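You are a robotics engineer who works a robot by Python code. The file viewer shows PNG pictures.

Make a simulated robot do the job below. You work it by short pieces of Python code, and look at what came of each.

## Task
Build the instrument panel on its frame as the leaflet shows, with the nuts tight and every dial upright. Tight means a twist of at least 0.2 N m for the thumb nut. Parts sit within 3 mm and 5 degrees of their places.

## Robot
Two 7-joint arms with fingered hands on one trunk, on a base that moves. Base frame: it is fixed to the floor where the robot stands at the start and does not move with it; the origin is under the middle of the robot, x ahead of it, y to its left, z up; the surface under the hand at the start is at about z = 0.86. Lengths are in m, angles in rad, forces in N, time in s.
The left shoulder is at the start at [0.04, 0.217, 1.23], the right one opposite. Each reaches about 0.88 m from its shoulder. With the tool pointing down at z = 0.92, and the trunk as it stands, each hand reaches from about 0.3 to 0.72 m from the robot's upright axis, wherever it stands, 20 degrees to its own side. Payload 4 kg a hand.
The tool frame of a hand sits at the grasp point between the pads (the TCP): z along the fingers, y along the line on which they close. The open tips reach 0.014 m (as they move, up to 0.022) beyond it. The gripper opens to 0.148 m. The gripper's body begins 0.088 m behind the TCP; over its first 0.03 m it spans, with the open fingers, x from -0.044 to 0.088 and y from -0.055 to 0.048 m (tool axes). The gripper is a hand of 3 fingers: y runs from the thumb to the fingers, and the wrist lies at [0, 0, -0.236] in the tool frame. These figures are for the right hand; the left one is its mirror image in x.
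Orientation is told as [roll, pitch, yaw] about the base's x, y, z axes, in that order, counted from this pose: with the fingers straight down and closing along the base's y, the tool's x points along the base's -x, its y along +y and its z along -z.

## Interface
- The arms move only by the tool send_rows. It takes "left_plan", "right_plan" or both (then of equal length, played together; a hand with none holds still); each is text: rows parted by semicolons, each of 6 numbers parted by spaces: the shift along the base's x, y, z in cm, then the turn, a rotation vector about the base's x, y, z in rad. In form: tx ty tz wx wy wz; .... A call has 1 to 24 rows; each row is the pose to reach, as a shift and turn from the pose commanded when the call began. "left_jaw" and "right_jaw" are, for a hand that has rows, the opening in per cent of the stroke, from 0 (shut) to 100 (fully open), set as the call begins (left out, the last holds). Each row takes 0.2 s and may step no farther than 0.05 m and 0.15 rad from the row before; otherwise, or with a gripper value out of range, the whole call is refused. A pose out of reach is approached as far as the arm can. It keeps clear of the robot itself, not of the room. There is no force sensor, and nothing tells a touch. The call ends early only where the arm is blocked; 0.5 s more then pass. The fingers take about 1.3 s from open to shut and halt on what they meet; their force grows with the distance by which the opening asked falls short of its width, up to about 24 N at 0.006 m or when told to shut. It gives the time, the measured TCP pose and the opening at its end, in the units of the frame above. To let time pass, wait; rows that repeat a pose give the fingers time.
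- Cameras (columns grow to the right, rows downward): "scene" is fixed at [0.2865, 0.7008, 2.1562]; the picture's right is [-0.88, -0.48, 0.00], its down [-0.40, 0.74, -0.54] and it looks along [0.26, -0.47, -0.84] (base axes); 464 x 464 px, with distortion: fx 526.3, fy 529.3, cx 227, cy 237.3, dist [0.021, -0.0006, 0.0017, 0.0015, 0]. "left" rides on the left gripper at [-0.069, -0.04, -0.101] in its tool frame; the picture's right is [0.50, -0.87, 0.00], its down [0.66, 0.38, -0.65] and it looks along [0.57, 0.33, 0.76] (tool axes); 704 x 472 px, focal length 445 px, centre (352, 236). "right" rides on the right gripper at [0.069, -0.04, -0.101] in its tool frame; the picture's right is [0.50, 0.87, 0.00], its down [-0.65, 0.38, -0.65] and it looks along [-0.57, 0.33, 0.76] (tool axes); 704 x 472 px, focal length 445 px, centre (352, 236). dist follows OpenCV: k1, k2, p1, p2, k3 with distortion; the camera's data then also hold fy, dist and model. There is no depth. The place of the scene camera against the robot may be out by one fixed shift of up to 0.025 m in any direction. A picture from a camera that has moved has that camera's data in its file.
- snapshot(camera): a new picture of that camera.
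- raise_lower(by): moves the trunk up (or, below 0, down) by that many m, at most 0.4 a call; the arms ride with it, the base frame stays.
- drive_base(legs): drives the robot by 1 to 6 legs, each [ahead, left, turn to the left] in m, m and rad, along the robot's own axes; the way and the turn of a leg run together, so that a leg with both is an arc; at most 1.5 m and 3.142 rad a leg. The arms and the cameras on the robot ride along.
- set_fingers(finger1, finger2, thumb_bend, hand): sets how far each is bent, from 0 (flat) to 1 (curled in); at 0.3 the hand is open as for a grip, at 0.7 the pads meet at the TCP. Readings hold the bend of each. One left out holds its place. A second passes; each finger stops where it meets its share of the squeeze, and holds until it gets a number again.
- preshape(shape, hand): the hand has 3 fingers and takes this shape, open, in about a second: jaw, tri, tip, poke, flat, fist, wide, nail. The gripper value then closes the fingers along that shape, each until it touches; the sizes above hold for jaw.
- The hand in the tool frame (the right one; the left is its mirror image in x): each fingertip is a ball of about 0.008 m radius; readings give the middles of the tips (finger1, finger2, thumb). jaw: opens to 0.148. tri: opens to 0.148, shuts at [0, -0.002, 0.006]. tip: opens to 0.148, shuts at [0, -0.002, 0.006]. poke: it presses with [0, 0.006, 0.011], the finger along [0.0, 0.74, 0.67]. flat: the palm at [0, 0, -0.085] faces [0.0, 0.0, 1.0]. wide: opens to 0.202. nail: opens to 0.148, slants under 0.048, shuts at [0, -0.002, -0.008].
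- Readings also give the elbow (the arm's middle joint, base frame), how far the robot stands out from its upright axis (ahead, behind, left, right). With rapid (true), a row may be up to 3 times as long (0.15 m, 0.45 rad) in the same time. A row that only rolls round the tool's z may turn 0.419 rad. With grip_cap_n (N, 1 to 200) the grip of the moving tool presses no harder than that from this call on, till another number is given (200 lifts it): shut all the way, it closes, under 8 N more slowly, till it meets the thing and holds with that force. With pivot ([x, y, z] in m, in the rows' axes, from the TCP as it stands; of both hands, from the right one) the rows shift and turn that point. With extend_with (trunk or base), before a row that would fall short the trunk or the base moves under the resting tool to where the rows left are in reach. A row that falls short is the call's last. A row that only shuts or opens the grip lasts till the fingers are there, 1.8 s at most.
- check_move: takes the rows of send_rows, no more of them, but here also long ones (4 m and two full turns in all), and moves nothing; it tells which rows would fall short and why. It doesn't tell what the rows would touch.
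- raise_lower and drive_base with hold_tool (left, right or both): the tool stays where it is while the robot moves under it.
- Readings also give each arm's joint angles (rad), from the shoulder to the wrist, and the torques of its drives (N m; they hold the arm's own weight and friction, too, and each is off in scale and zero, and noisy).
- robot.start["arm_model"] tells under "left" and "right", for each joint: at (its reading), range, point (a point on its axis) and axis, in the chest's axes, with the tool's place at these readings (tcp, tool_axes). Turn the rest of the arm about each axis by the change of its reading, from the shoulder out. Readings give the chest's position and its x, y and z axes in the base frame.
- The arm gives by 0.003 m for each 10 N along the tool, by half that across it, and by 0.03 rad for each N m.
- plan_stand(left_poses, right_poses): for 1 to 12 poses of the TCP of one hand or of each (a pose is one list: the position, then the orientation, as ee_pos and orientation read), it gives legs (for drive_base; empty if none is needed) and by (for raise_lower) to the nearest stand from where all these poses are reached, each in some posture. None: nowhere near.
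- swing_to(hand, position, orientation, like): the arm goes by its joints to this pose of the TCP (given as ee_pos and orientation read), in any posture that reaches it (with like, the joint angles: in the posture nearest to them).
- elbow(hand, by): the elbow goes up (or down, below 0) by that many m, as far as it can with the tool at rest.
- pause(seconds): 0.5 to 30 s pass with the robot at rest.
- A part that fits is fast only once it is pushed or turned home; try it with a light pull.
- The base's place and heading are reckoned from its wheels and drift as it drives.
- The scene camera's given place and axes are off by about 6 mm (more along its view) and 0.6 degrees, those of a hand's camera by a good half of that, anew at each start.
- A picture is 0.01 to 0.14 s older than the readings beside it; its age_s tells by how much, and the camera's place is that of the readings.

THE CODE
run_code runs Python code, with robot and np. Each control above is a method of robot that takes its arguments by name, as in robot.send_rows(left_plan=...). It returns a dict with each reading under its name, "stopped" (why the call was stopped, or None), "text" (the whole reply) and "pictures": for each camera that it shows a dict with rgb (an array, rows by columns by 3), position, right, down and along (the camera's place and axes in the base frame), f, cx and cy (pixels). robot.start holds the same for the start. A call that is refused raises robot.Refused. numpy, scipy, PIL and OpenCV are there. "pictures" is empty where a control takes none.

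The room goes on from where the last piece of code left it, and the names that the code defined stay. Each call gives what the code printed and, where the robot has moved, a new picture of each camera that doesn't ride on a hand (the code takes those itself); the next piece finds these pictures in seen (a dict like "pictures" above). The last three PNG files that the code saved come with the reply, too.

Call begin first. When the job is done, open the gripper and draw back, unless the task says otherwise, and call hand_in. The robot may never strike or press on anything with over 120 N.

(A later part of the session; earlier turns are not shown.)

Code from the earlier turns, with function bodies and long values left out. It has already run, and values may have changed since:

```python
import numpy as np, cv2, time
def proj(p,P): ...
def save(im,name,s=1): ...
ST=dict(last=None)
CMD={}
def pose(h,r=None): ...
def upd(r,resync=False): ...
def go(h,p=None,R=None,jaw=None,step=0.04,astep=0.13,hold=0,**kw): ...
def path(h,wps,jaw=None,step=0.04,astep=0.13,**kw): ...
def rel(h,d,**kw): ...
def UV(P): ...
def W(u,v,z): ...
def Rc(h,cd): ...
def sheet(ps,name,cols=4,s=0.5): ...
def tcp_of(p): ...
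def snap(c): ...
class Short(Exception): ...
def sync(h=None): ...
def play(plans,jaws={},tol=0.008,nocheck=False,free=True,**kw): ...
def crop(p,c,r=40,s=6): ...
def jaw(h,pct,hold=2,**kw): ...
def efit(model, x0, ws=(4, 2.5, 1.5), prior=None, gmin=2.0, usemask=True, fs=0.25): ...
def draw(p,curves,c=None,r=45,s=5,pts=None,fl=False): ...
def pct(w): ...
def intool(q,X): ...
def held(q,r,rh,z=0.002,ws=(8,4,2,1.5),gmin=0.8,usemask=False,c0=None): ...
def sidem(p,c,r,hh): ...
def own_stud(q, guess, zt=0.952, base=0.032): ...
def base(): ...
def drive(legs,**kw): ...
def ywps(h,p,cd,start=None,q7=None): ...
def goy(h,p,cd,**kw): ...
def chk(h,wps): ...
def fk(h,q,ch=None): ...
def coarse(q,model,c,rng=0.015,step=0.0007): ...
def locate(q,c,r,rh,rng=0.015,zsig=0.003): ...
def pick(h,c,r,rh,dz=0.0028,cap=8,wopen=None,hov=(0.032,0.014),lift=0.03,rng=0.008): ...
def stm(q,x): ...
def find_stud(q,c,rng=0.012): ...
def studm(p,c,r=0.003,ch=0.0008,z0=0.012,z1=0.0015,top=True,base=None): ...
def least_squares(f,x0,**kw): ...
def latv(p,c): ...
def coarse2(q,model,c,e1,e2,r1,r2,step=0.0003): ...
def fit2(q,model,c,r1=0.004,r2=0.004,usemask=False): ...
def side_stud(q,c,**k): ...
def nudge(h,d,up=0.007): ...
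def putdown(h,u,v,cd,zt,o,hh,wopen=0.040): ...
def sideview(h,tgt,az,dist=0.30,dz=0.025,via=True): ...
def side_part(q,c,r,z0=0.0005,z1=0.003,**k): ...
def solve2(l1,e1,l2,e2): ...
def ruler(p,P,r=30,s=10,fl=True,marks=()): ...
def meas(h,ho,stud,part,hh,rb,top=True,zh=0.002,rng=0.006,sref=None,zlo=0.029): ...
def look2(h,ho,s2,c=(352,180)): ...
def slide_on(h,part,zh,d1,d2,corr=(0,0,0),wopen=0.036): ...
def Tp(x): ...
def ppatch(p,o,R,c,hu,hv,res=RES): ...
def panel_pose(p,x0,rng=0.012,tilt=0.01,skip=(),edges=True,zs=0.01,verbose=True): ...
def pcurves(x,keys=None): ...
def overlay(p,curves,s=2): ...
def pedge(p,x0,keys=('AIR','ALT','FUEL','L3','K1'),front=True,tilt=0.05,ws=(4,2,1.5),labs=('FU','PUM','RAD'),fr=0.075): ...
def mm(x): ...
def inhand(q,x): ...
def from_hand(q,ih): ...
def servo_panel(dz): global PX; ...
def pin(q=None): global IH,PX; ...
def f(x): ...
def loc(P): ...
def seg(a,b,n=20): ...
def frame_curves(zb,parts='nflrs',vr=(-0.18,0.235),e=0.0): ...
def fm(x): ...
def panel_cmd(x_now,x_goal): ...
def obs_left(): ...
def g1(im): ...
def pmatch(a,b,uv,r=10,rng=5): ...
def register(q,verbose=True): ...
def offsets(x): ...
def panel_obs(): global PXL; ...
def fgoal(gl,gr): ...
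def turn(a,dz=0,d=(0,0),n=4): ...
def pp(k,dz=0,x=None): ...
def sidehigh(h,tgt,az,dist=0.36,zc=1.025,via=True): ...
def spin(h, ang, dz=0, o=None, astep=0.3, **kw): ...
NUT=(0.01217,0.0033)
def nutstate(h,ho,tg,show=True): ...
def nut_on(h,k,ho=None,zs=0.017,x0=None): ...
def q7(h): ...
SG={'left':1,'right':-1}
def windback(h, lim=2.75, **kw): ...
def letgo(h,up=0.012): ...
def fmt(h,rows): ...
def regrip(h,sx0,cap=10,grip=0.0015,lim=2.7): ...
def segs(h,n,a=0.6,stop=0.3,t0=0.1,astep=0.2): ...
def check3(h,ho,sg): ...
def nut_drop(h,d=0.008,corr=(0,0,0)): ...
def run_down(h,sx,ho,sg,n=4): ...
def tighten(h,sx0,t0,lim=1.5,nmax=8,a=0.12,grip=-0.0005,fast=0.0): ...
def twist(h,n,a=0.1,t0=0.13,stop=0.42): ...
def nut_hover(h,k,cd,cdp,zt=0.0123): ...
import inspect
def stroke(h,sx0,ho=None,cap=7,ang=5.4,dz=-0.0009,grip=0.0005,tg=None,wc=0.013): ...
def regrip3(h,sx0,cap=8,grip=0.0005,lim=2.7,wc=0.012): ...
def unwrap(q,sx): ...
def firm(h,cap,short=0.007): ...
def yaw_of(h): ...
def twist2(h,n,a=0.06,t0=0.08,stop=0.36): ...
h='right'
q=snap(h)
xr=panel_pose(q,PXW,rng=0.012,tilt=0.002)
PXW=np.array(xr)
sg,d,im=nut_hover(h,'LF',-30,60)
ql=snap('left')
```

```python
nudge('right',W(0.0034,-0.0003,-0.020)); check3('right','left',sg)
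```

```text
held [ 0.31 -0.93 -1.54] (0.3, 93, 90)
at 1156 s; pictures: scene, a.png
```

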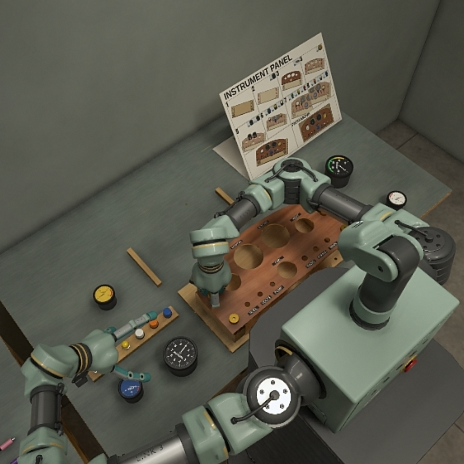

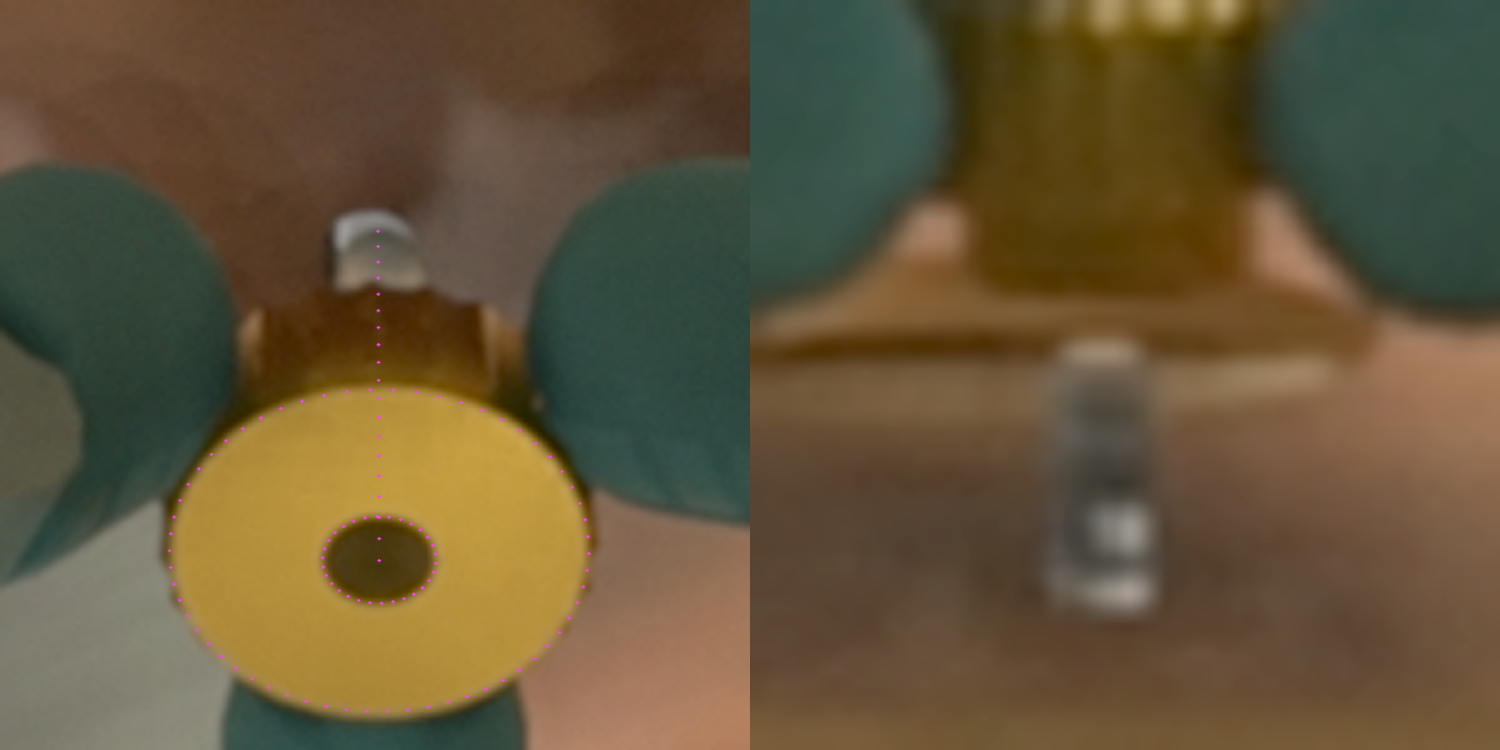

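```python
h='right'
sx=nut_drop(h,d=0.009)
q=snap(h); ql=snap('left'); s_=locate(q,np.r_[sx[:2],0.9625],*NUT,rng=0.004,zsig=0.002); print(UV(s_),UV(sg),efit.q)
sheet([draw(q,[P for _,P in efit.last[0]],proj(q,s_),75,5),cv2.resize(draw(ql,[],proj(ql,sg),25,15,fl=True),(750,750))],'a',2,1)
```

```text
held [ 0.3 -0.9 -1.5] [ 0.  -0.6 -1.1] lag -0.2 z 0.9653
[0.4943 0.4144 0.962 ] [0.4931 0.4137 0.9534] (0.12, 93, 90)
at 1161 s; pictures: scene, a.png
```

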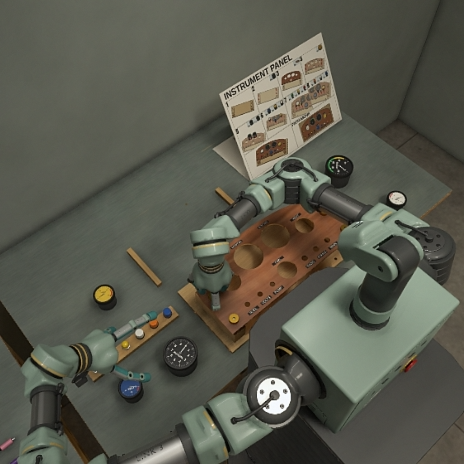

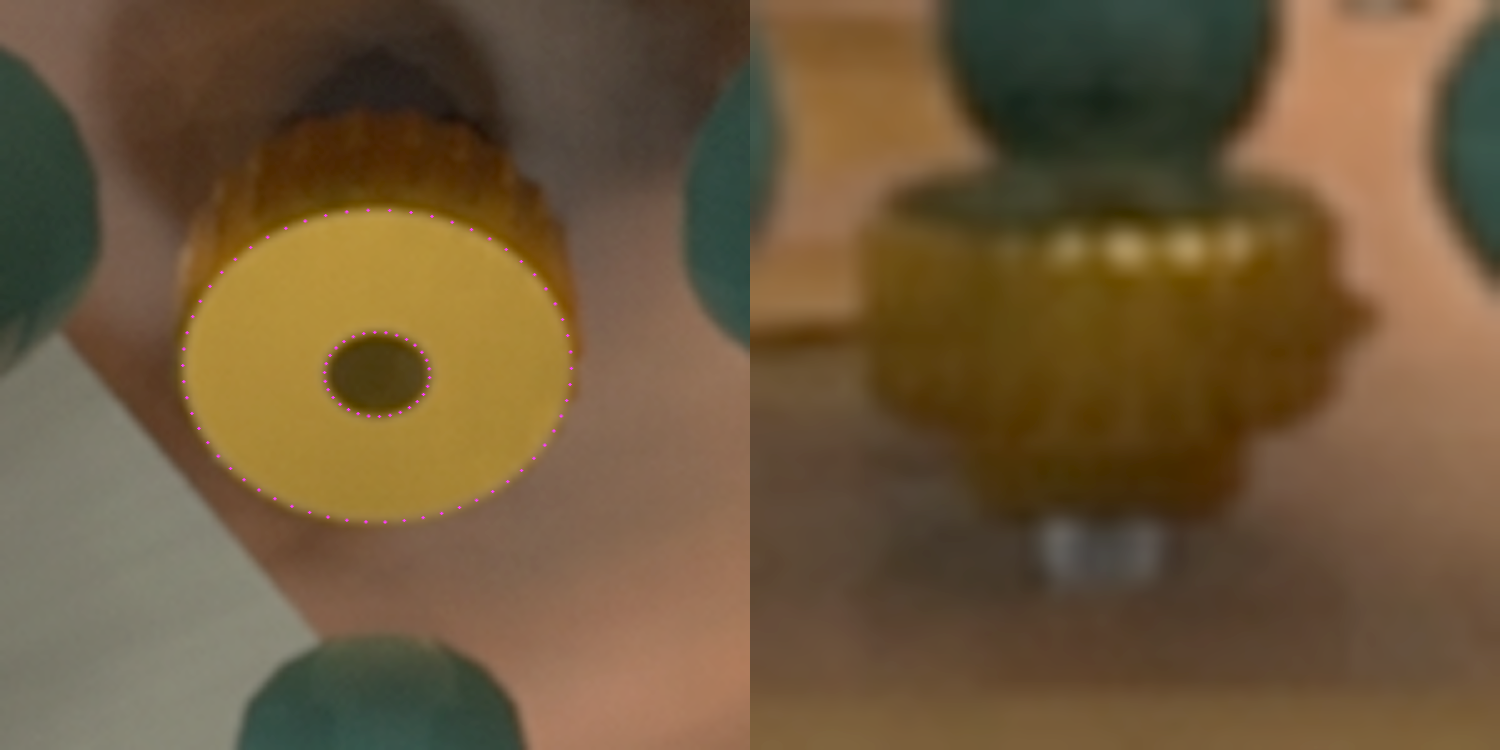

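```python
sx=run_down('right',s_,'left',sg,n=4)
```

```text
nut [0.4962 0.4128 0.9594] w 0.0228 0.0218 held [-0.6  0.   0. ] -> [-0.6 -0.1 -0.8] z 0.9599 tq [17.51, -1.16, 8.65, -1.8, -0.11, -0.21, 0.11] [18.02, -2.29, 9.16, -0.76, -1.1, -0.3, 0.15] q7 2.642
nut [0.4971 0.4133 0.958 ] w 0.0252 0.0248 held [-0.2 -0.3 -1.5] -> [-0.4  0.8  0.1] z 0.9579 tq [17.53, -0.06, 7.82, -2.12, -0.04, -0.2, 0.13] [18.38, -2.79, 9.32, -0.83, -0.81, -0.07, 0.15] q7 2.679
nut [0.4954 0.4135 0.9578] w 0.0247 0.0252 held [ 0.2 -0.4 -0.1] -> [-0.1  0.  -0.1] z 0.9575 tq [17.6, 0.87, 7.7, -2.38, -0.06, -0.15, 0.04] [18.75, -2.66, 9.93, -0.71, -0.99, -0.18, 0.12] q7 2.721
nut [0.4968 0.4128 0.9568] w 0.0252 0.0267 held [-0.3 -0.  -0.4] -> [-0.6  0.8  0.2] z 0.9566 tq [17.35, -0.23, 7.72, -2.24, -0.08, -0.12, 0.08] [18.78, -2.24, 9.43, -0.22, -0.67, 0.25, 0.12] q7 2.702
at 1217 s; pictures: scene, a.png
```

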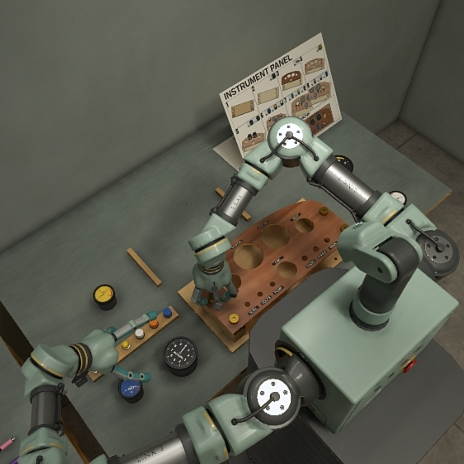

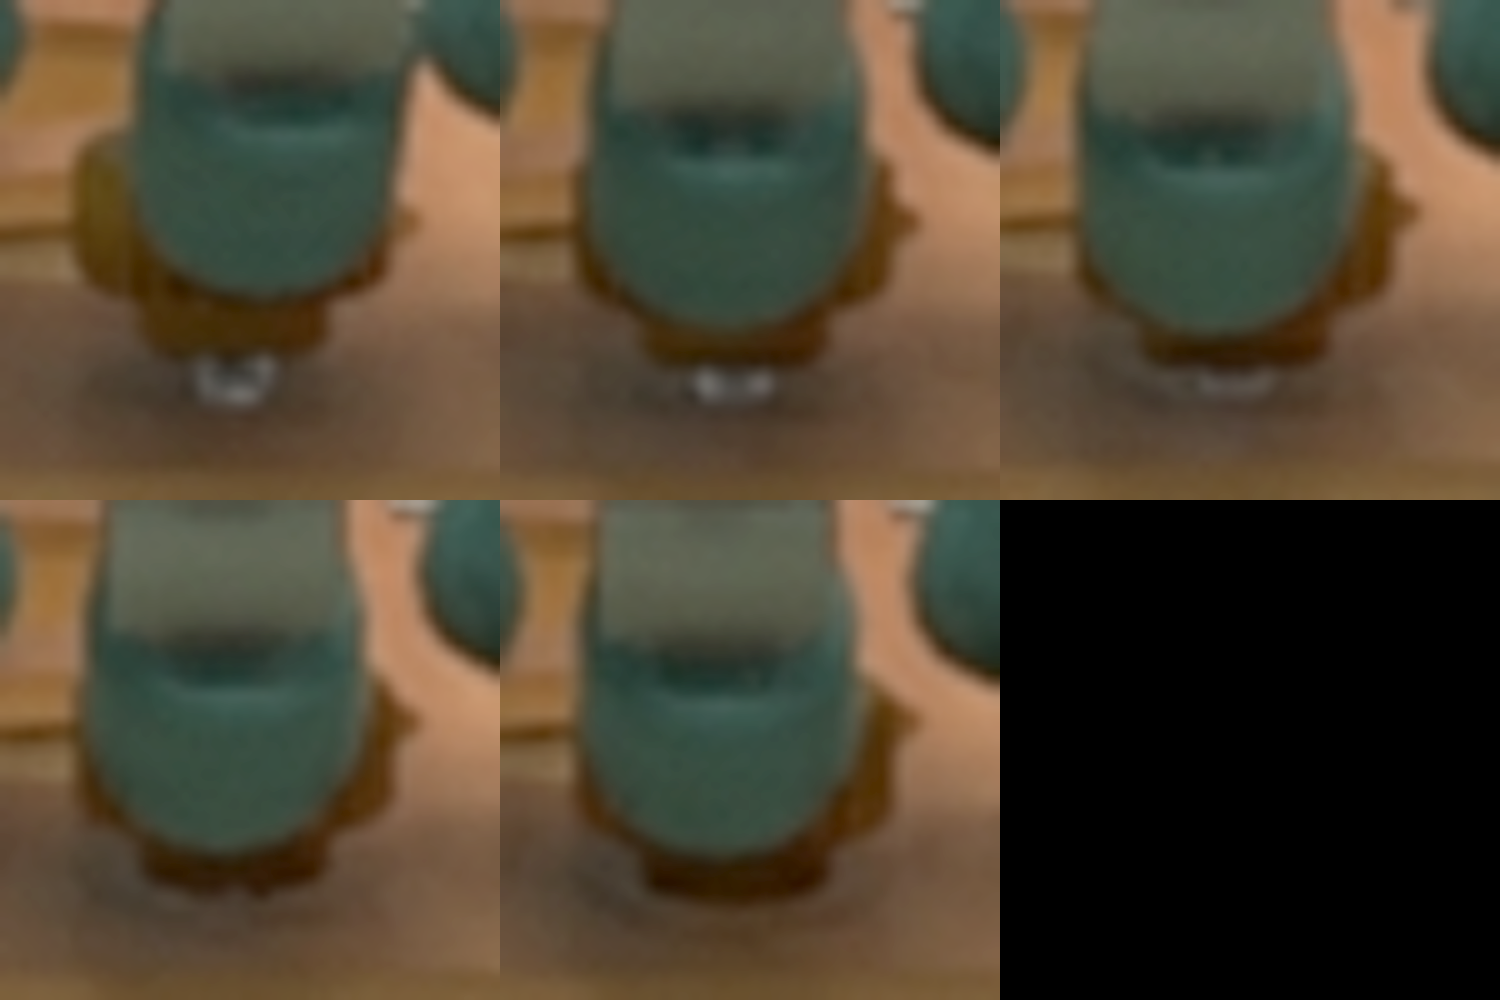

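```python
sx=regrip3('right',np.r_[sx[:2],0.957],grip=0.0012)
twist2('right',18,a=0.25,t0=0.13,stop=0.09)
```

```text
nut [0.4969 0.414  0.9551] w 0.0181 tq 0.05 held [-0.  -0.1  1. ]
-2.42 twist 0.0 lag 3 w 0.0168 nut [-0.4 -0.1  0.9] [0.6, -0.31] [ 15.1   8.4 -12.9   6.8   0.1 -16.4]
-2.19 twist -0.05 lag -3 w 0.0175 nut [-0.3 -0.3  0.9] [0.38, -0.61] [ 15.1   8.4 -12.9   6.8   0.1 -16.4]
-1.95 twist 0.02 lag 4 w 0.0177 nut [-0.4 -0.6  0.6] [0.09, -0.85] [ 13.7   8.4 -14.5   6.7   0.1 -16.4]
-1.71 twist 0.02 lag 4 w 0.0173 nut [-0.3 -0.6  0.5] [-0.1, -0.84] [ 13.7   8.4 -14.5   6.7   0.1 -16.4]
-1.46 twist 0.02 lag 3 w 0.0166 nut [-0.3 -0.5  0.8] [-0.41, -1.1] [ 14.9   7.2 -13.    7.5   0.1 -16.4]
-1.22 twist 0.01 lag -2 w 0.0165 nut [-0.  -0.8  0.7] [-0.9, -1.15] [ 15.5   8.1 -13.    7.5  -0.3 -17.1]
-0.98 twist -0.01 lag -1 w 0.0166 nut [-0.5 -0.3  0.9] [-0.96, -1.24] [ 14.4   8.6 -13.    7.5  -0.3 -15.9]
-0.74 twist -0.03 lag -1 w 0.0165 nut [-1.1  0.1  0.4] [-1.01, -0.68] [ 13.3   6.3 -12.5   6.9   0.  -14.4]
-0.5 twist 0.01 lag -2 w 0.0156 nut [-0.4 -0.5 -0.9] [-0.97, -0.76] [ 12.9   8.4 -12.5   5.9  -0.2 -14.7]
-0.27 twist 0.0 lag 3 w 0.0154 nut [-0.4 -0.6 -0.9] [-1.0, -0.41] [ 12.9   8.4 -12.5   5.9  -0.2 -14.7]
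-0.04 twist -0.02 lag 6 w 0.0154 nut [-0.6 -0.2 -0.5] [-1.2, -0.92] [ 13.    8.4 -12.5   5.9  -0.5 -15.6]
0.2 twist -0.01 lag 5 w 0.0167 nut [-0.4  0.4 -0.2] [-1.34, -0.53] [ 13.    8.4 -12.2   6.9  -0.5 -15.6]
0.43 twist 0.01 lag 7 w 0.0162 nut [-0.   0.2 -0.3] [-1.18, -0.25] [ 12.8   7.9 -12.2   6.9  -0.5 -15.6]
0.66 twist -0.02 lag 4 w 0.0161 nut [ 0.3 -0.  -1. ] [-1.24, -0.26] [ 12.8   7.9 -12.2   6.9  -0.5 -15.6]
0.9 twist 0.01 lag 1 w 0.0159 nut [ 0.9  0.1 -0.5] [-1.02, 0.11] [ 13.6   8.5 -12.2   7.1  -0.5 -15.6]
1.12 twist 0.1 lag 7 w 0.0156 nut [ 1.3  0.1 -0.7] [-0.83, 0.33] [ 13.6   8.5 -12.3   7.2  -0.5 -15.6]
at 1245 s; pictures: scene, a.png
```

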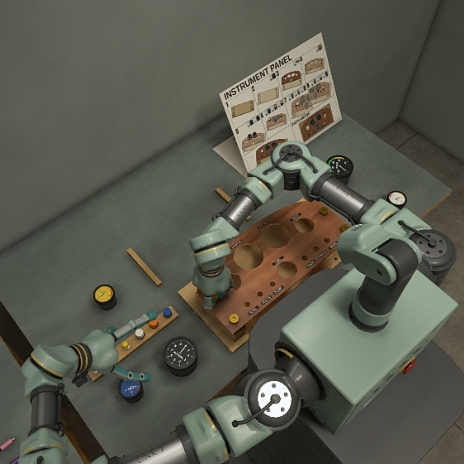

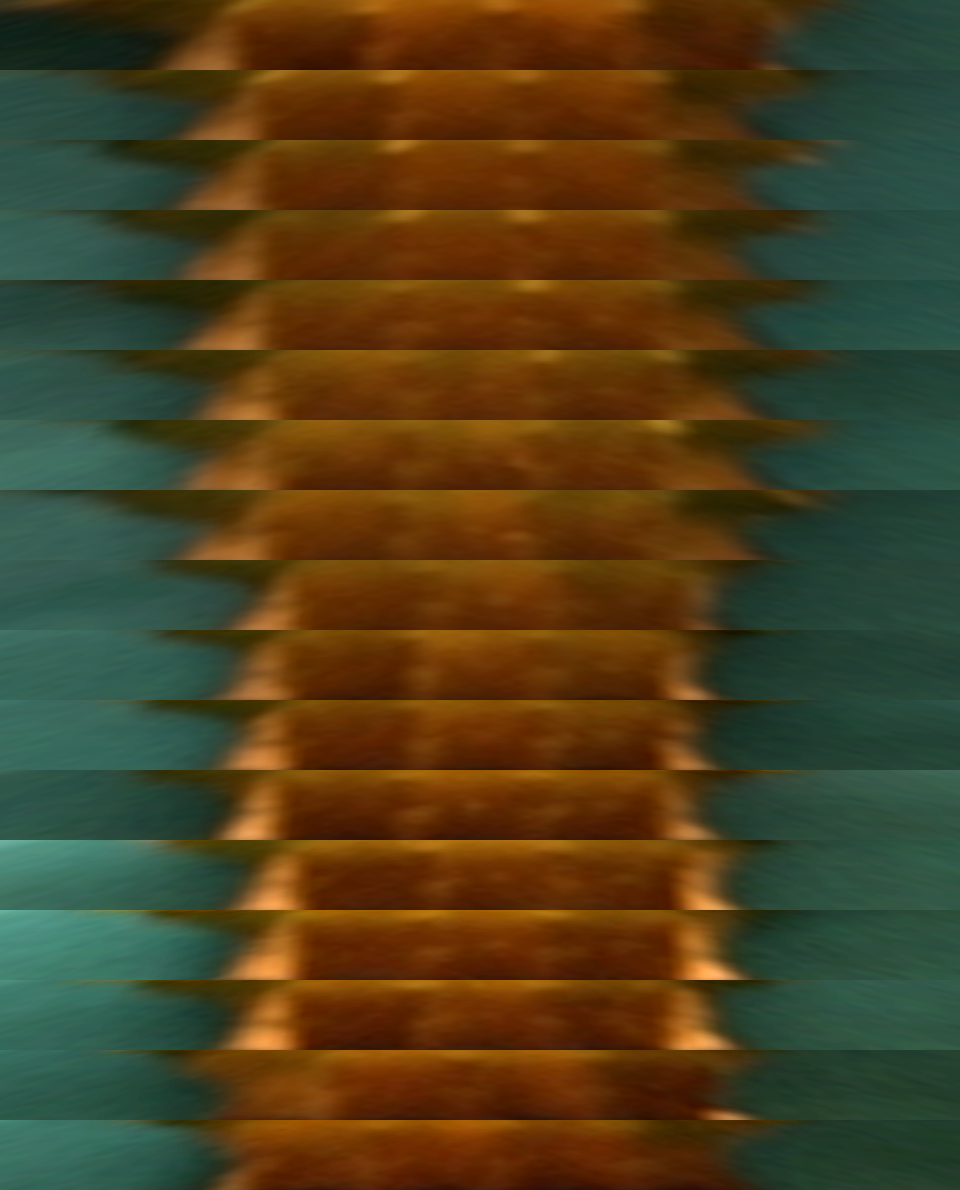

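```python
h='right'
jaw(h,pct(0.020),hold=2,grip_cap_n=5); letgo(h); windback(h,0.2)
q=snap(h); s_=locate(q,np.r_[sx[:2],0.957],*NUT,rng=0.004,zsig=0.002); print(UV(s_),efit.q,coarse.s)
d=s_-tcp_of(q)[0]; rel(h,[d[0],d[1],d[2]+0.0005],step=0.004)
jaw(h,pct(0.012),hold=4,grip_cap_n=8); q=snap(h); o=intool(q,held(q,*NUT,z=0)); print('w',ST['last'][h+'_width'],'held',(o*1000).round(1),ST['last'][h+'_joint torques'])
firm(h,12); firm(h,16)
twist2(h,16,a=0.07,t0=0.13,stop=0.35)
```

```text
[0.494  0.4143 0.9578] (0.13, 92, 90) 0.2
w 0.018 held [-0.3  0.2 -0.2] [18.68, -0.54, 8.95, -1.85, 0.09, 0.15, 0.07]
cap 12 w 0.0181 held [-0.3  0.2 -0.3] [18.42, -0.57, 8.92, -1.85, 0.01, 0.06, 0.03]
cap 16 w 0.0179 held [-0.4  0.3 -0.2] [18.64, -0.32, 9.04, -1.73, 0.05, 0.15, 0.03]
-0.03 twist -0.12 lag 5 w 0.0179 nut [ 0.3  0.3 -0.2] [0.41, 0.01] [ 16.5   7.9 -14.3   8.2  -0.2 -14.9]
0.04 twist 0.07 lag 2 w 0.0179 nut [0.4 0.3 0. ] [0.49, 0.06] [ 16.2   7.3 -13.1   9.1  -0.2 -14.9]
0.1 twist 0.16 lag 5 w 0.0179 nut [ 0.7 -0.  -0.4] [0.65, 0.22] [ 16.2   7.3 -13.1   9.1  -0.2 -14.9]
0.16 twist 0.13 lag 2 w 0.0181 nut [ 0.   0.3 -0.5] [1.02, 0.09] [ 13.8   8.4 -13.3   7.8   0.3 -14. ]
0.22 twist 0.15 lag 5 w 0.0181 nut [-0.1  0.7  0.1] [0.74, 0.27] [ 14.6   8.2 -13.3   7.8   0.3 -14. ]
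0.28 twist 0.15 lag 8 w 0.0181 nut [ 0.3  0.5 -0. ] [0.83, 0.26] [ 14.2   7.2 -13.3   7.8   0.3 -14. ]
0.35 twist 0.19 lag 7 w 0.018 nut [0.5 0.5 0. ] [0.93, 0.18] [ 14.2   7.2 -11.7   7.    0.3 -14. ]
0.41 twist 0.17 lag 8 w 0.018 nut [ 0.8  0.3 -0.2] [0.78, 0.25] [ 15.    6.8 -11.6   8.1   0.3 -14. ]
0.48 twist 0.21 lag 5 w 0.0173 nut [0.3 0.3 0.3] [0.55, 0.46] [ 13.6   7.4 -11.5   7.2   0.3 -14. ]
0.55 twist 0.25 lag 6 w 0.0172 nut [0.5 0.2 0. ] [0.83, 0.33] [ 13.6   7.4 -11.5   7.2   0.3 -14. ]
0.61 twist 0.26 lag 7 w 0.0173 nut [ 0.8 -0.1 -0.5] [0.84, 0.24] [ 13.6   7.4 -12.9   6.6   0.3 -14. ]
0.67 twist 0.25 lag 8 w 0.0173 nut [ 0.9 -0.2 -0.7] [0.95, 0.32] [ 13.6   7.4 -12.9   6.6   0.3 -14. ]
0.74 twist 0.26 lag 7 w 0.0168 nut [ 0.8  0.4 -0.2] [1.4, 0.62] [ 13.6   7.4 -15.4   1.2   0.3 -14. ]
at 1266 s; pictures: scene, a.png
```

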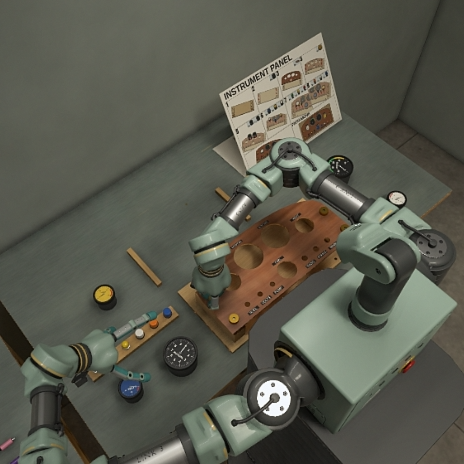

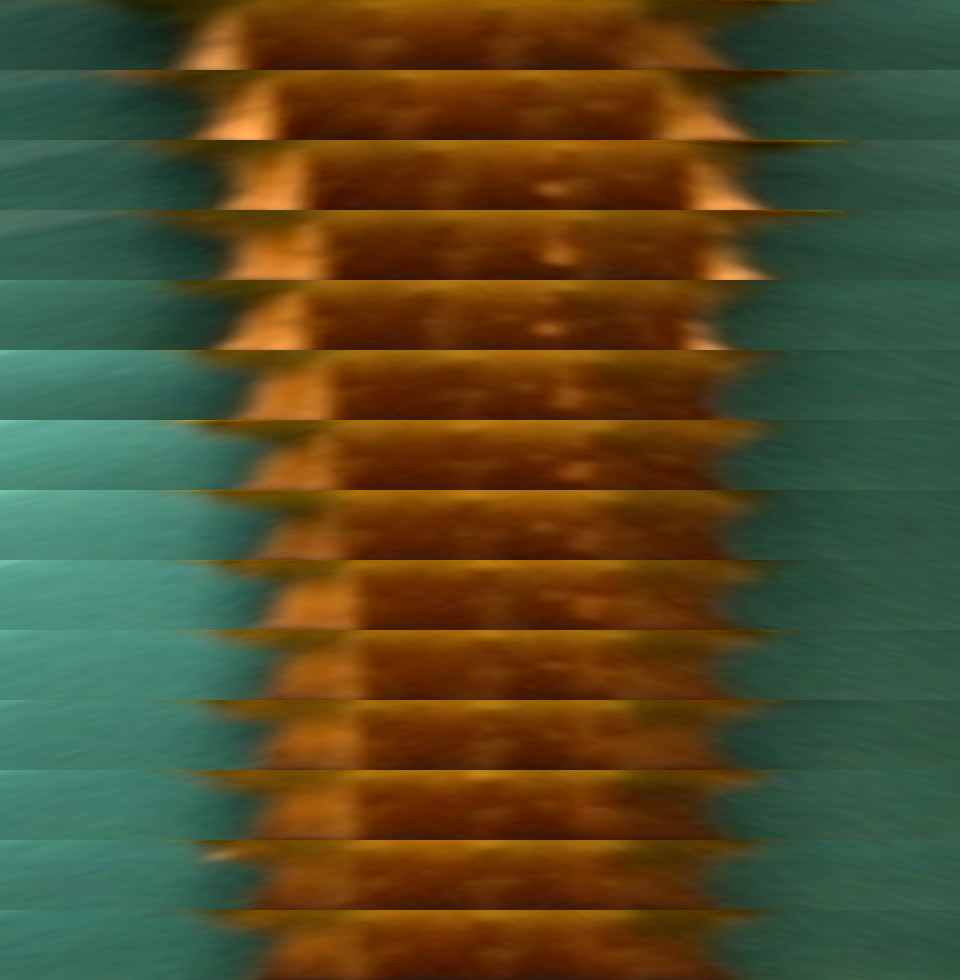

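```python
def tight_round(h,s_,stop=0.35,lim=0.2,n=14,cap=16):
    if SG[h]*q7(h)<lim-0.1: windback(h,lim)
    q=snap(h); s_=locate(q,s_,*NUT,rng=0.004,zsig=0.002); print(UV(s_),efit.q,coarse.s)
    d=s_-tcp_of(q)[0]; assert np.hypot(*d[:2])<0.005; rel(h,[d[0],d[1],d[2]+0.0005],step=0.004)
    jaw(h,pct(0.012),hold=4,grip_cap_n=8); q=snap(h); o=intool(q,held(q,*NUT,z=0)); print('w',ST['last'][h+'_width'],'held',(o*1000).round(1),ST['last'][h+'_joint torques'])
    firm(h,12); firm(h,cap)
    twist2(h,n,a=0.07,t0=0.13,stop=stop); return s_
jaw(h,pct(0.021),hold=2,grip_cap_n=5); letgo(h)
s_=tight_round(h,s_,cap=17)
```

```text
[0.4946 0.414  0.9564] (0.13, 93, 90) 0.212
w 0.0194 held [ 0.  -0.1 -0. ] [18.74, -0.5, 9.42, -2.18, -0.19, 0.04, 0.04]
cap 12 w 0.0192 held [ 0.1 -0.1 -0.1] [19.4, -0.53, 9.63, -1.69, -0.28, 0.08, 0.02]
cap 17 w 0.0196 held [-0.   0.1 -0.1] [20.22, -0.74, 9.83, -2.39, -0.29, 0.12, -0.04]
-0.06 twist -0.07 lag 0 w 0.0193 nut [-0.1  0.   0.2] [-0.7, -0.08] [ 15.1   7.7 -14.1   7.9  -0.4 -16. ]
0.0 twist -0.09 lag 2 w 0.019 nut [ 0.3 -0.2  0.3] [-0.25, 0.06] [ 16.7   9.1 -13.2   9.3  -0.4 -16.5]
0.07 twist 0.05 lag 3 w 0.0183 nut [0.1 0.2 0.5] [-0.79, -0.18] [ 16.7   9.1 -13.2   9.3   0.  -15.9]
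0.13 twist 0.13 lag 4 w 0.0183 nut [-0.2  0.2  0.7] [0.12, 0.27] [ 16.    7.6 -13.2   9.3   0.  -15.9]
0.19 twist 0.29 lag 12 w 0.0181 nut [0.  0.1 0.8] [0.16, 0.57] [ 16.    7.6 -13.2   9.3  -0.3 -16.2]
0.25 twist 0.26 lag 13 w 0.0184 nut [-0.   0.2  0.6] [-0.09, 0.33] [ 14.7   7.7 -14.2   9.3   0.3 -15.6]
0.32 twist 0.33 lag 14 w 0.0181 nut [-0.2  0.1  0.7] [0.16, 0.35] [ 15.5   8.2 -15.2   8.   -0.2 -15.8]
0.38 twist 0.33 lag 17 w 0.0181 nut [-0.1  0.1  0.7] [0.18, 0.58] [ 15.5   8.2 -15.2   8.   -0.2 -15.8]
0.46 twist 0.26 lag 15 w 0.0186 nut [ 0.  -0.1  0.8] [0.34, 0.8] [ 15.5   8.2 -15.2   8.   -0.2 -15.8]
0.51 twist 0.35 lag 14 w 0.0187 nut [ 0.3 -0.1  0.1] [-0.34, 0.09] [ 15.5   8.2 -15.2   8.   -0.2 -15.6]
0.59 twist 0.38 lag 10 w 0.0188 nut [ 0.3 -0.1  0.4] [0.05, 0.56] [ 14.8   8.4 -15.2   8.   -0.2 -15.6]
at 1285 s; pictures: scene, a.png
```

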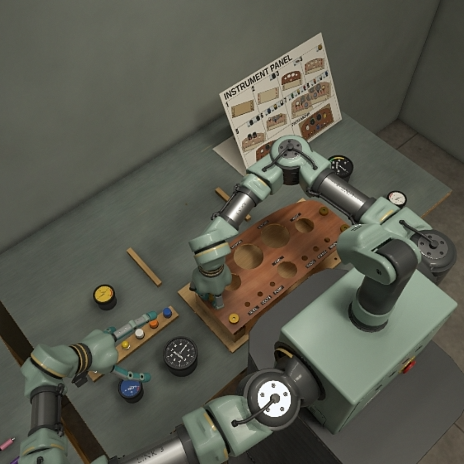

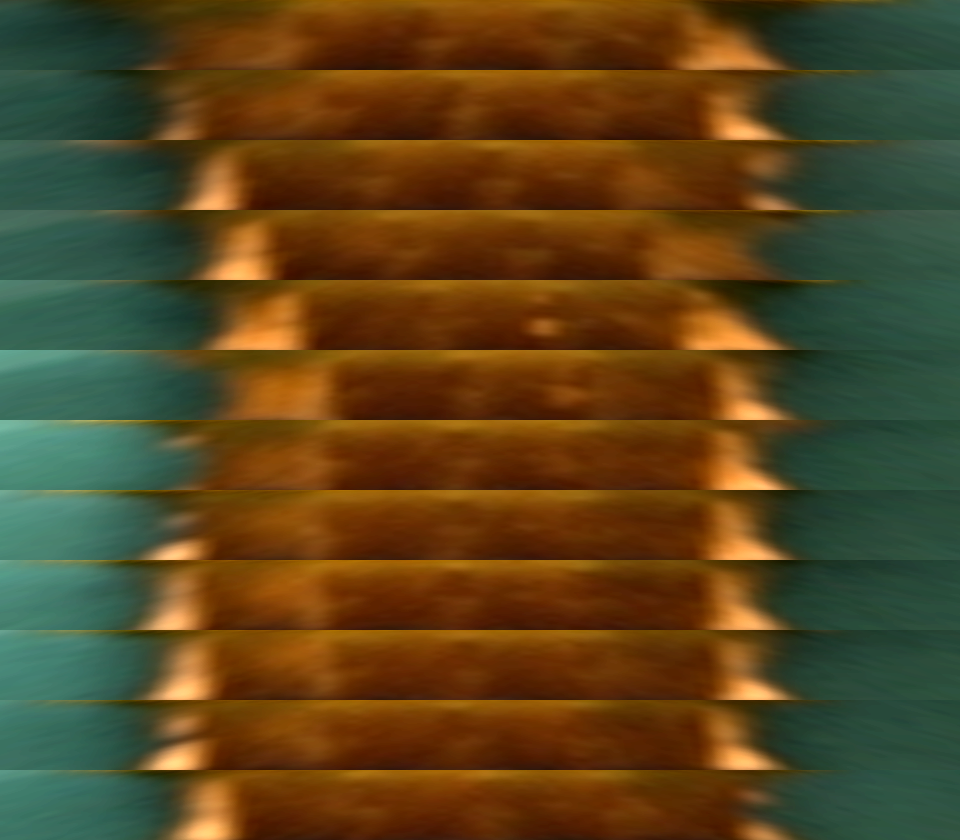

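```python
h='right'
jaw(h,pct(0.021),hold=2,grip_cap_n=5); letgo(h,0.02); rel(h,[0,0,0.10],step=0.025)
rel('left',[0,0,0.08],step=0.03)
goy('left',W(0.50,0.60,1.12),90,step=0.04)
goy(h,W(0.50,0.10,1.08),0,step=0.04)
drive([[-0.03,-0.15,0]])
go(h,W(0.50,0.005,1.02),step=0.03)
q=snap(h); xr=panel_pose(q,PXW,rng=0.012,tilt=0.002); print(xr)
s_=locate(q,pp('RF',0.016),*NUT,rng=0.012,zsig=0.003); print(UV(s_),UV(pp('RF',0.016)),efit.q,coarse.s)
save(draw(q,[P for _,P in efit.last[0]],(352,236),236,2),'a')
```

```text
base u,v,head [0.0952 0.1792] 0.5 trunk [-0.415, 0.09] [0.485, 0.276, 0.57, 0.563]
few labels ['MAI']
None
[0.5071 0.003  0.9589] [0.5054 0.0039 0.9581] (0.27, 86, 90) 0.167
at 1300 s; pictures: scene, a.png
```

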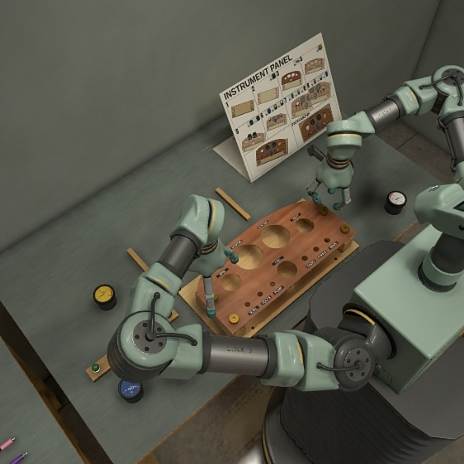

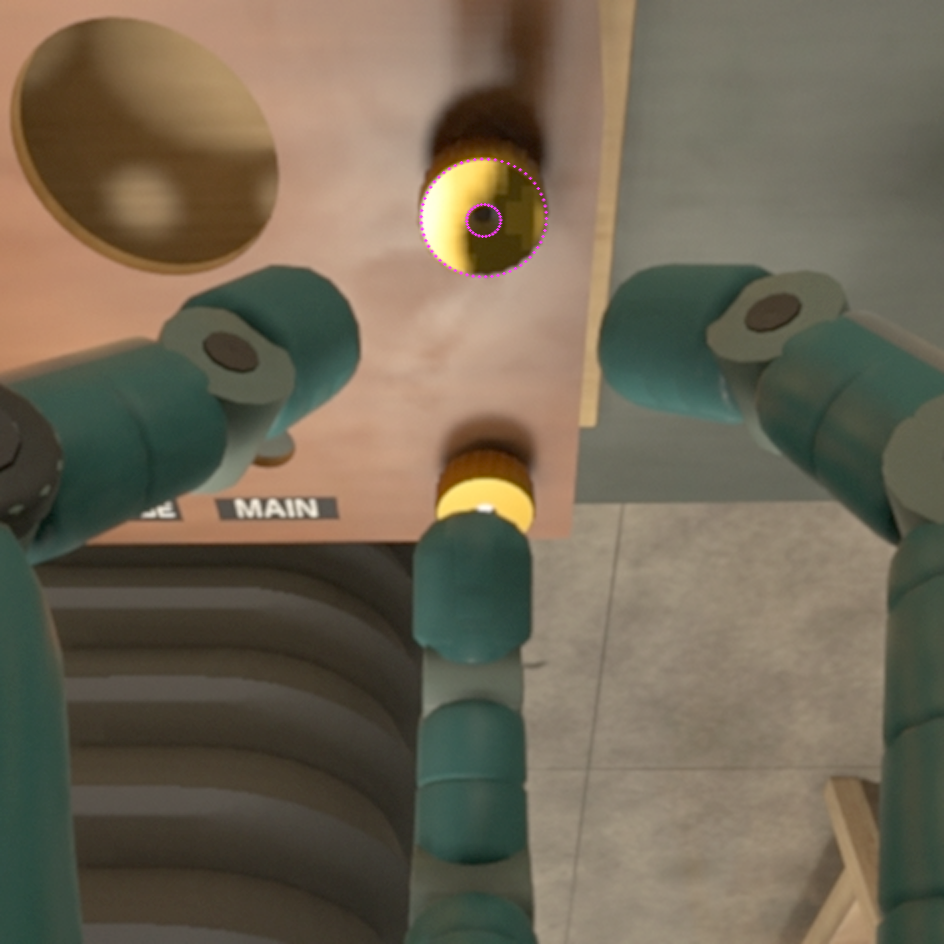

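```python
h='right'
d=s_-tcp_of(q)[0]; rel(h,[d[0],d[1],d[2]+0.014],step=0.01); print(q7(h))
s_=tight_round(h,np.r_[s_[:2],0.958],stop=0.33,lim=-1.0,cap=17)
```

```text
-0.152
[0.5054 0.0031 0.9566] (0.31, 86, 90) 0.13
w 0.0164 held [ 0.4 -0.4 -0.9] [16.75, -1.56, 7.91, -1.4, -0.09, 0.03, 0.02]
cap 12 w 0.0164 held [ 1.5 -0.7 -2.6] [16.6, -1.83, 8.23, -1.55, 0.03, 0.08, 0.0]
cap 17 w 0.0166 held [ 1.2 -0.6 -2.2] [16.6, -1.68, 8.25, -1.34, -0.18, 0.04, 0.11]
-0.08 twist 0.06 lag 8 w 0.017 nut [ 0.4 -0.2 -1.2] [-0.57, 0.1] [ 13.6   6.3 -10.7   8.9   0.8 -13.5]
-0.01 twist 0.21 lag 8 w 0.0164 nut [ 0.5  0.1 -0.9] [-0.3, 0.14] [ 13.6   4.7 -10.4   9.5   0.8 -13.5]
0.05 twist 0.17 lag 5 w 0.0166 nut [-0.9  0.1 -0.6] [0.22, -0.25] [ 12.9   4.9 -11.3   9.2   0.8 -13.5]
0.13 twist -0.07 lag 3 w 0.0144 nut [ 1.8  0.2 -2.6] [-0.88, 1.21] [  0.2  15.7  -9.9  -6.6   0.3 -13.3]
at 1310 s; pictures: scene, a.png
```

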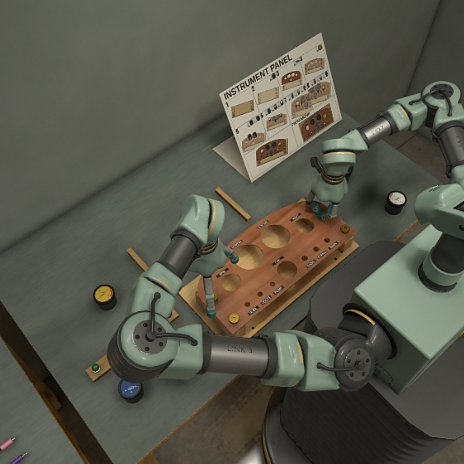

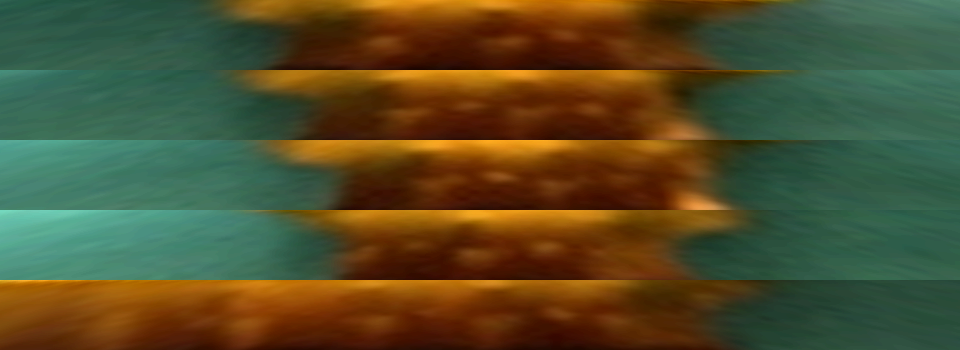

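```python
def unslip(h):
    jaw(h,pct(0.021),hold=2,grip_cap_n=4); print(ST['last'][h+'_fingertips'],ST['last'][h+'_joint torques'])
    jaw(h,pct(0.029),hold=2); print(ST['last'][h+'_fingertips'],ST['last'][h+'_joint torques'])
    rel(h,[0,0,0.016],step=0.004); jaw(h,pct(0.040),hold=2); print(ST['last'][h+'_fingertips'],ST['last'][h+'_joint torques'])
unslip(h)
q=snap(h); s_=locate(q,np.r_[s_[:2],0.958],*NUT,rng=0.004,zsig=0.002); print(UV(s_),efit.q,coarse.s)
im=draw(q,[P for _,P in efit.last[0]],proj(q,s_),75,5)
play({h:spin(h,1.2,astep=0.3)})
q=snap(h); s_=locate(q,np.r_[s_[:2],0.958],*NUT,rng=0.004,zsig=0.002); print(UV(s_),efit.q,coarse.s); im2=draw(q,[P for _,P in efit.last[0]],proj(q,s_),75,5)
xr=panel_pose(q,PXW,rng=0.012,tilt=0.002); print(None if xr is None else UV(pp('RF',0.016,xr)))
sheet([im,im2],'a',2,1)
```

```text
Traceback (most recent call last):
  File "code159", line 5, in <module>
    unslip(h)
    ~~~~~~^^^
  File "code159", line 2, in unslip
    jaw(h,pct(0.021),hold=2,grip_cap_n=4); print(ST['last'][h+'_fingertips'],ST['last'][h+'_joint torques'])
    ~~~^^^^^^^^^^^^^^^^^^^^^^^^^^^^^^^^^^
  File "code27", line 3, in jaw
    r=play({h:[CMD[h]]*hold},{h:pct},free=False,**kw); return r
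  File "code25", line 26, in play
    raise Short('%s off %s %s %s'%(h,e.round(4),ea.round(3),[l for l in r['text'].split('\n') if not l.startswith(('left_','right_','chest'))]))
Short: right off [-0.0067  0.0093  0.004 ] [ 0.     0.008 -0.001] ['clock: 1312.1', "right joints allow a turn about the tool's z of: [3.491, -3.316]", 'trunk travel left (down, up): [-0.415, 0.09]', 'robot x, y, heading: [0.1531, 0.1334, -0.357]', 'stands out: [0.507, 0.276, 0.572, 0.509]']
at 1312 s; pictures: scene
```

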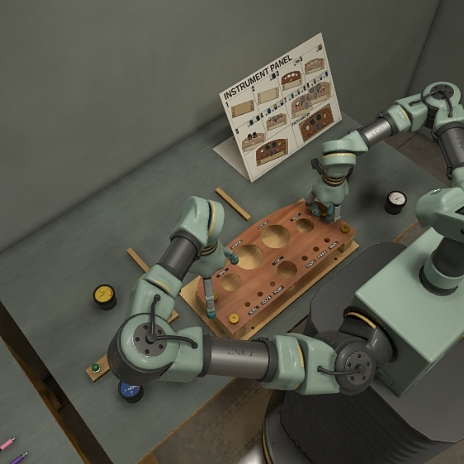

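```python
h='right'
print(ST['last'][h+'_fingertips'],ST['last'][h+'_joint torques'],ST['last'][h+'_width'],UV(pose(h)[0]),UV(CMD[h][0]),UV(s_))
q=snap(h); save(draw(q,[],(352,220),150,3),'a')
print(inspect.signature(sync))
```

```text
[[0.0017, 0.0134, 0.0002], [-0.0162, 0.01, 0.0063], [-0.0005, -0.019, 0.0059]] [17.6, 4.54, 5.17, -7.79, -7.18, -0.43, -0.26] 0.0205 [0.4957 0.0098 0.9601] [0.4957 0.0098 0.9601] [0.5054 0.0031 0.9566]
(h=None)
at 1312 s; pictures: a.png
```

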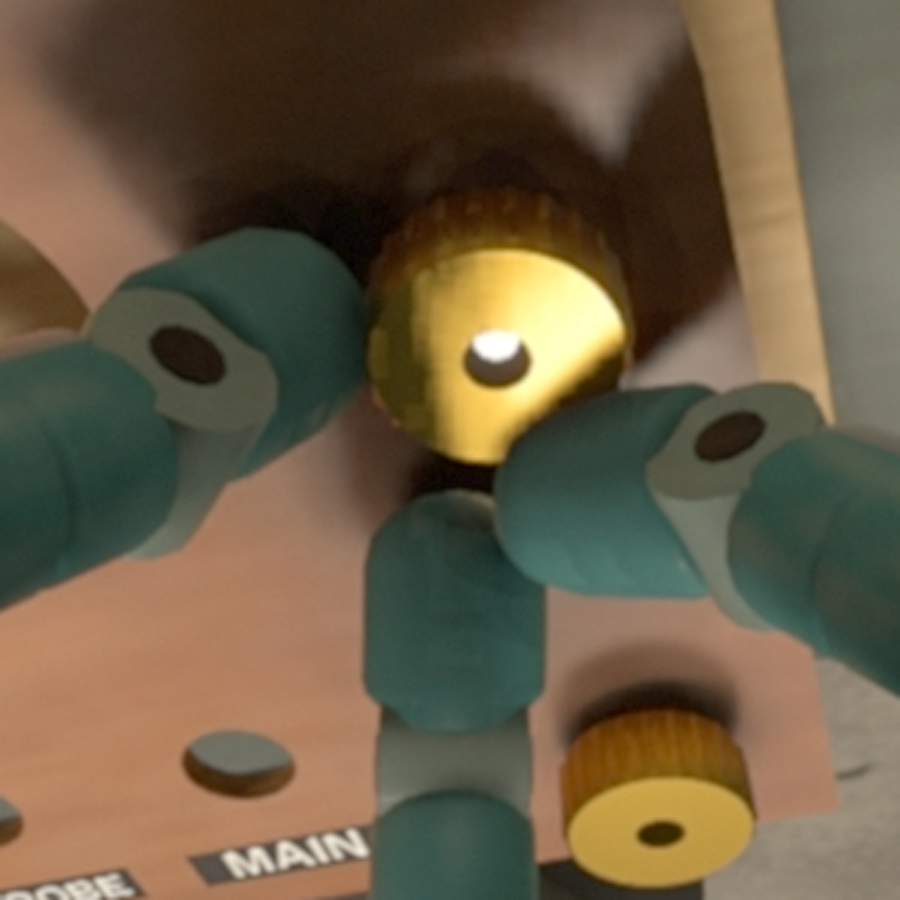

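```python
h='right'
r=robot.send_rows(right_plan='0 0 0.4 0 0 0; 0 0 0.8 0 0 0; 0 0 1.2 0 0 0; 0 0 1.6 0 0 0; 0 0 2.2 0 0 0; 0 0 2.2 0 0 0'); upd(r); sync(h)
print(ST['last'][h+'_fingertips'],ST['last'][h+'_joint torques'],ST['last'][h+'_width'],UV(pose(h)[0]))
go(h,np.r_[s_[:2],0.980],Rc(h,0),step=0.01); jaw(h,pct(0.040),hold=2)
q=snap(h); s_=locate(q,np.r_[s_[:2],0.958],*NUT,rng=0.004,zsig=0.002); print(UV(s_),efit.q,coarse.s)
im=draw(q,[P for _,P in efit.last[0]],proj(q,s_),75,5)
goy(h,np.r_[s_[:2],0.980],-80)
q=snap(h); s_=locate(q,np.r_[s_[:2],0.958],*NUT,rng=0.004,zsig=0.002); print(UV(s_),efit.q,coarse.s); im2=draw(q,[P for _,P in efit.last[0]],proj(q,s_),75,5)
xr=panel_pose(q,PXW,rng=0.012,tilt=0.002); print(None if xr is None else UV(pp('RF',0.016,xr)),q7(h))
sheet([im,im2],'a',2,1)
```

```text
[[0.0396, 0.0218, 0.0061], [-0.0156, 0.0096, 0.0058], [-0.0005, -0.019, 0.0059]] [16.16, -1.09, 8.13, -1.38, -0.01, -0.16, -0.02] 0.0346 [0.5051 0.0037 0.9802]
[0.5061 0.004  0.9593] (0.17, 80, 90) 0.136
[0.5056 0.0046 0.9564] (0.12, 89, 90) 0.192
labels ['AIR', 'ALT', 'HEAT', 'RAD', 'STR', 'MAI'] rms 0.03 pose [ 0.4612  0.2084  0.9421  0.0215  0.0002 -0.0015]
[0.5056 0.0044 0.9582] 1.14
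at 1319 s; pictures: scene, a.png
```

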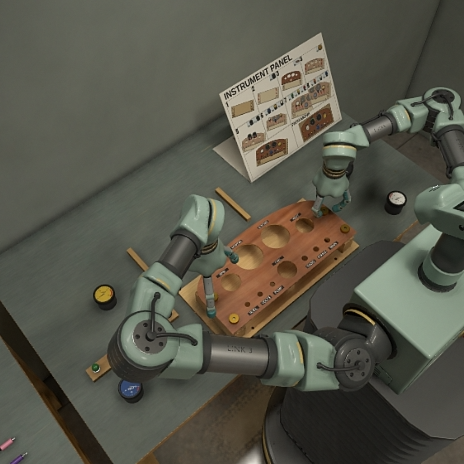

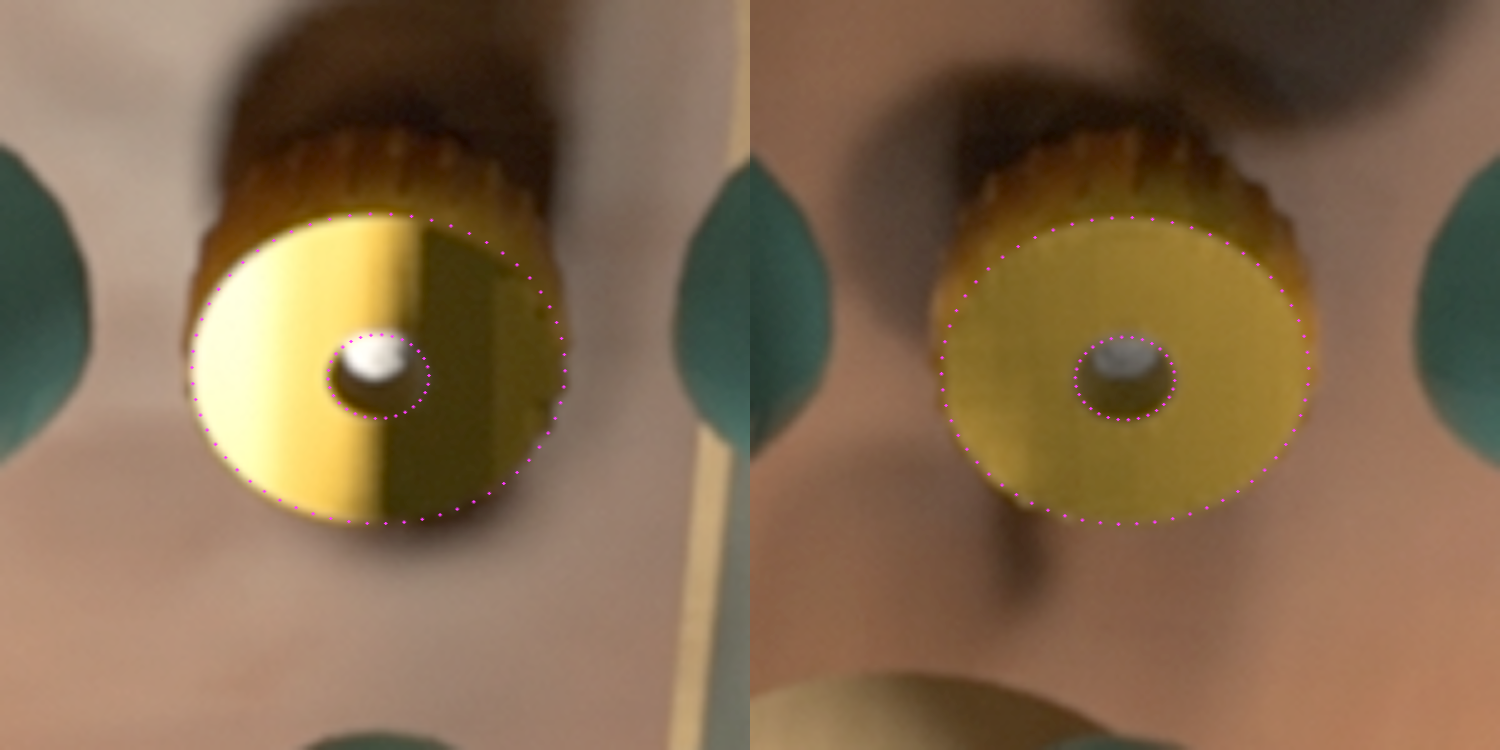

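```python
PXW=np.array(xr)
h='right'
goy(h,np.r_[s_[:2],0.972],-50)
q=snap(h); s_=locate(q,np.r_[s_[:2],0.958],*NUT,rng=0.004,zsig=0.001); print(UV(s_),efit.q,coarse.s,q7(h))
d=s_-tcp_of(q)[0]; rel(h,[d[0],d[1],d[2]+0.001],step=0.004)
jaw(h,pct(0.028),hold=3,grip_cap_n=7); q=snap(h); o=intool(q,held(q,*NUT,z=0)); print('w',ST['last'][h+'_width'],'held',(o*1000).round(1),ST['last'][h+'_joint torques'])
for w_,c_ in [(0.024,10),(0.020,16),(0.016,16)]:
    jaw(h,pct(w_),hold=3,grip_cap_n=c_); q=snap(h); o=intool(q,held(q,*NUT,z=0)); print(w_,'w',ST['last'][h+'_width'],'held',(o*1000).round(1),ST['last'][h+'_joint torques'],ST['last'][h+'_fingertips'])
save(crop(q,(352,205),70,5),'b')
```

```text
[0.5055 0.0032 0.9579] (0.14, 93, 90) 0.243 0.665
w 0.0283 held [0.3 0.  0.4] [16.28, -1.37, 8.63, -0.66, -0.04, -0.26, 0.12]
0.024 w 0.0265 held [ 0.2 -0.3  0.1] [16.82, -1.06, 8.39, -0.74, 0.12, -0.24, 0.02] [[0.0154, 0.0093, 0.005], [-0.0158, 0.0087, 0.0037], [-0.0005, -0.0191, 0.0048]]
0.02 w 0.0266 held [ 0.1 -0.   0.2] [16.21, -1.89, 8.44, -0.7, 0.24, -0.24, 0.02] [[0.017, 0.0097, 0.0053], [-0.0158, 0.0087, 0.0037], [0.0, -0.019, 0.0053]]
0.016 w 0.0266 held [ 0.1 -0.1  0.2] [16.11, -1.49, 8.68, -1.14, 0.2, -0.21, 0.02] [[0.017, 0.0097, 0.0053], [-0.0158, 0.0087, 0.0037], [0.0, -0.019, 0.0053]]
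at 1326 s; pictures: scene, b.png
```

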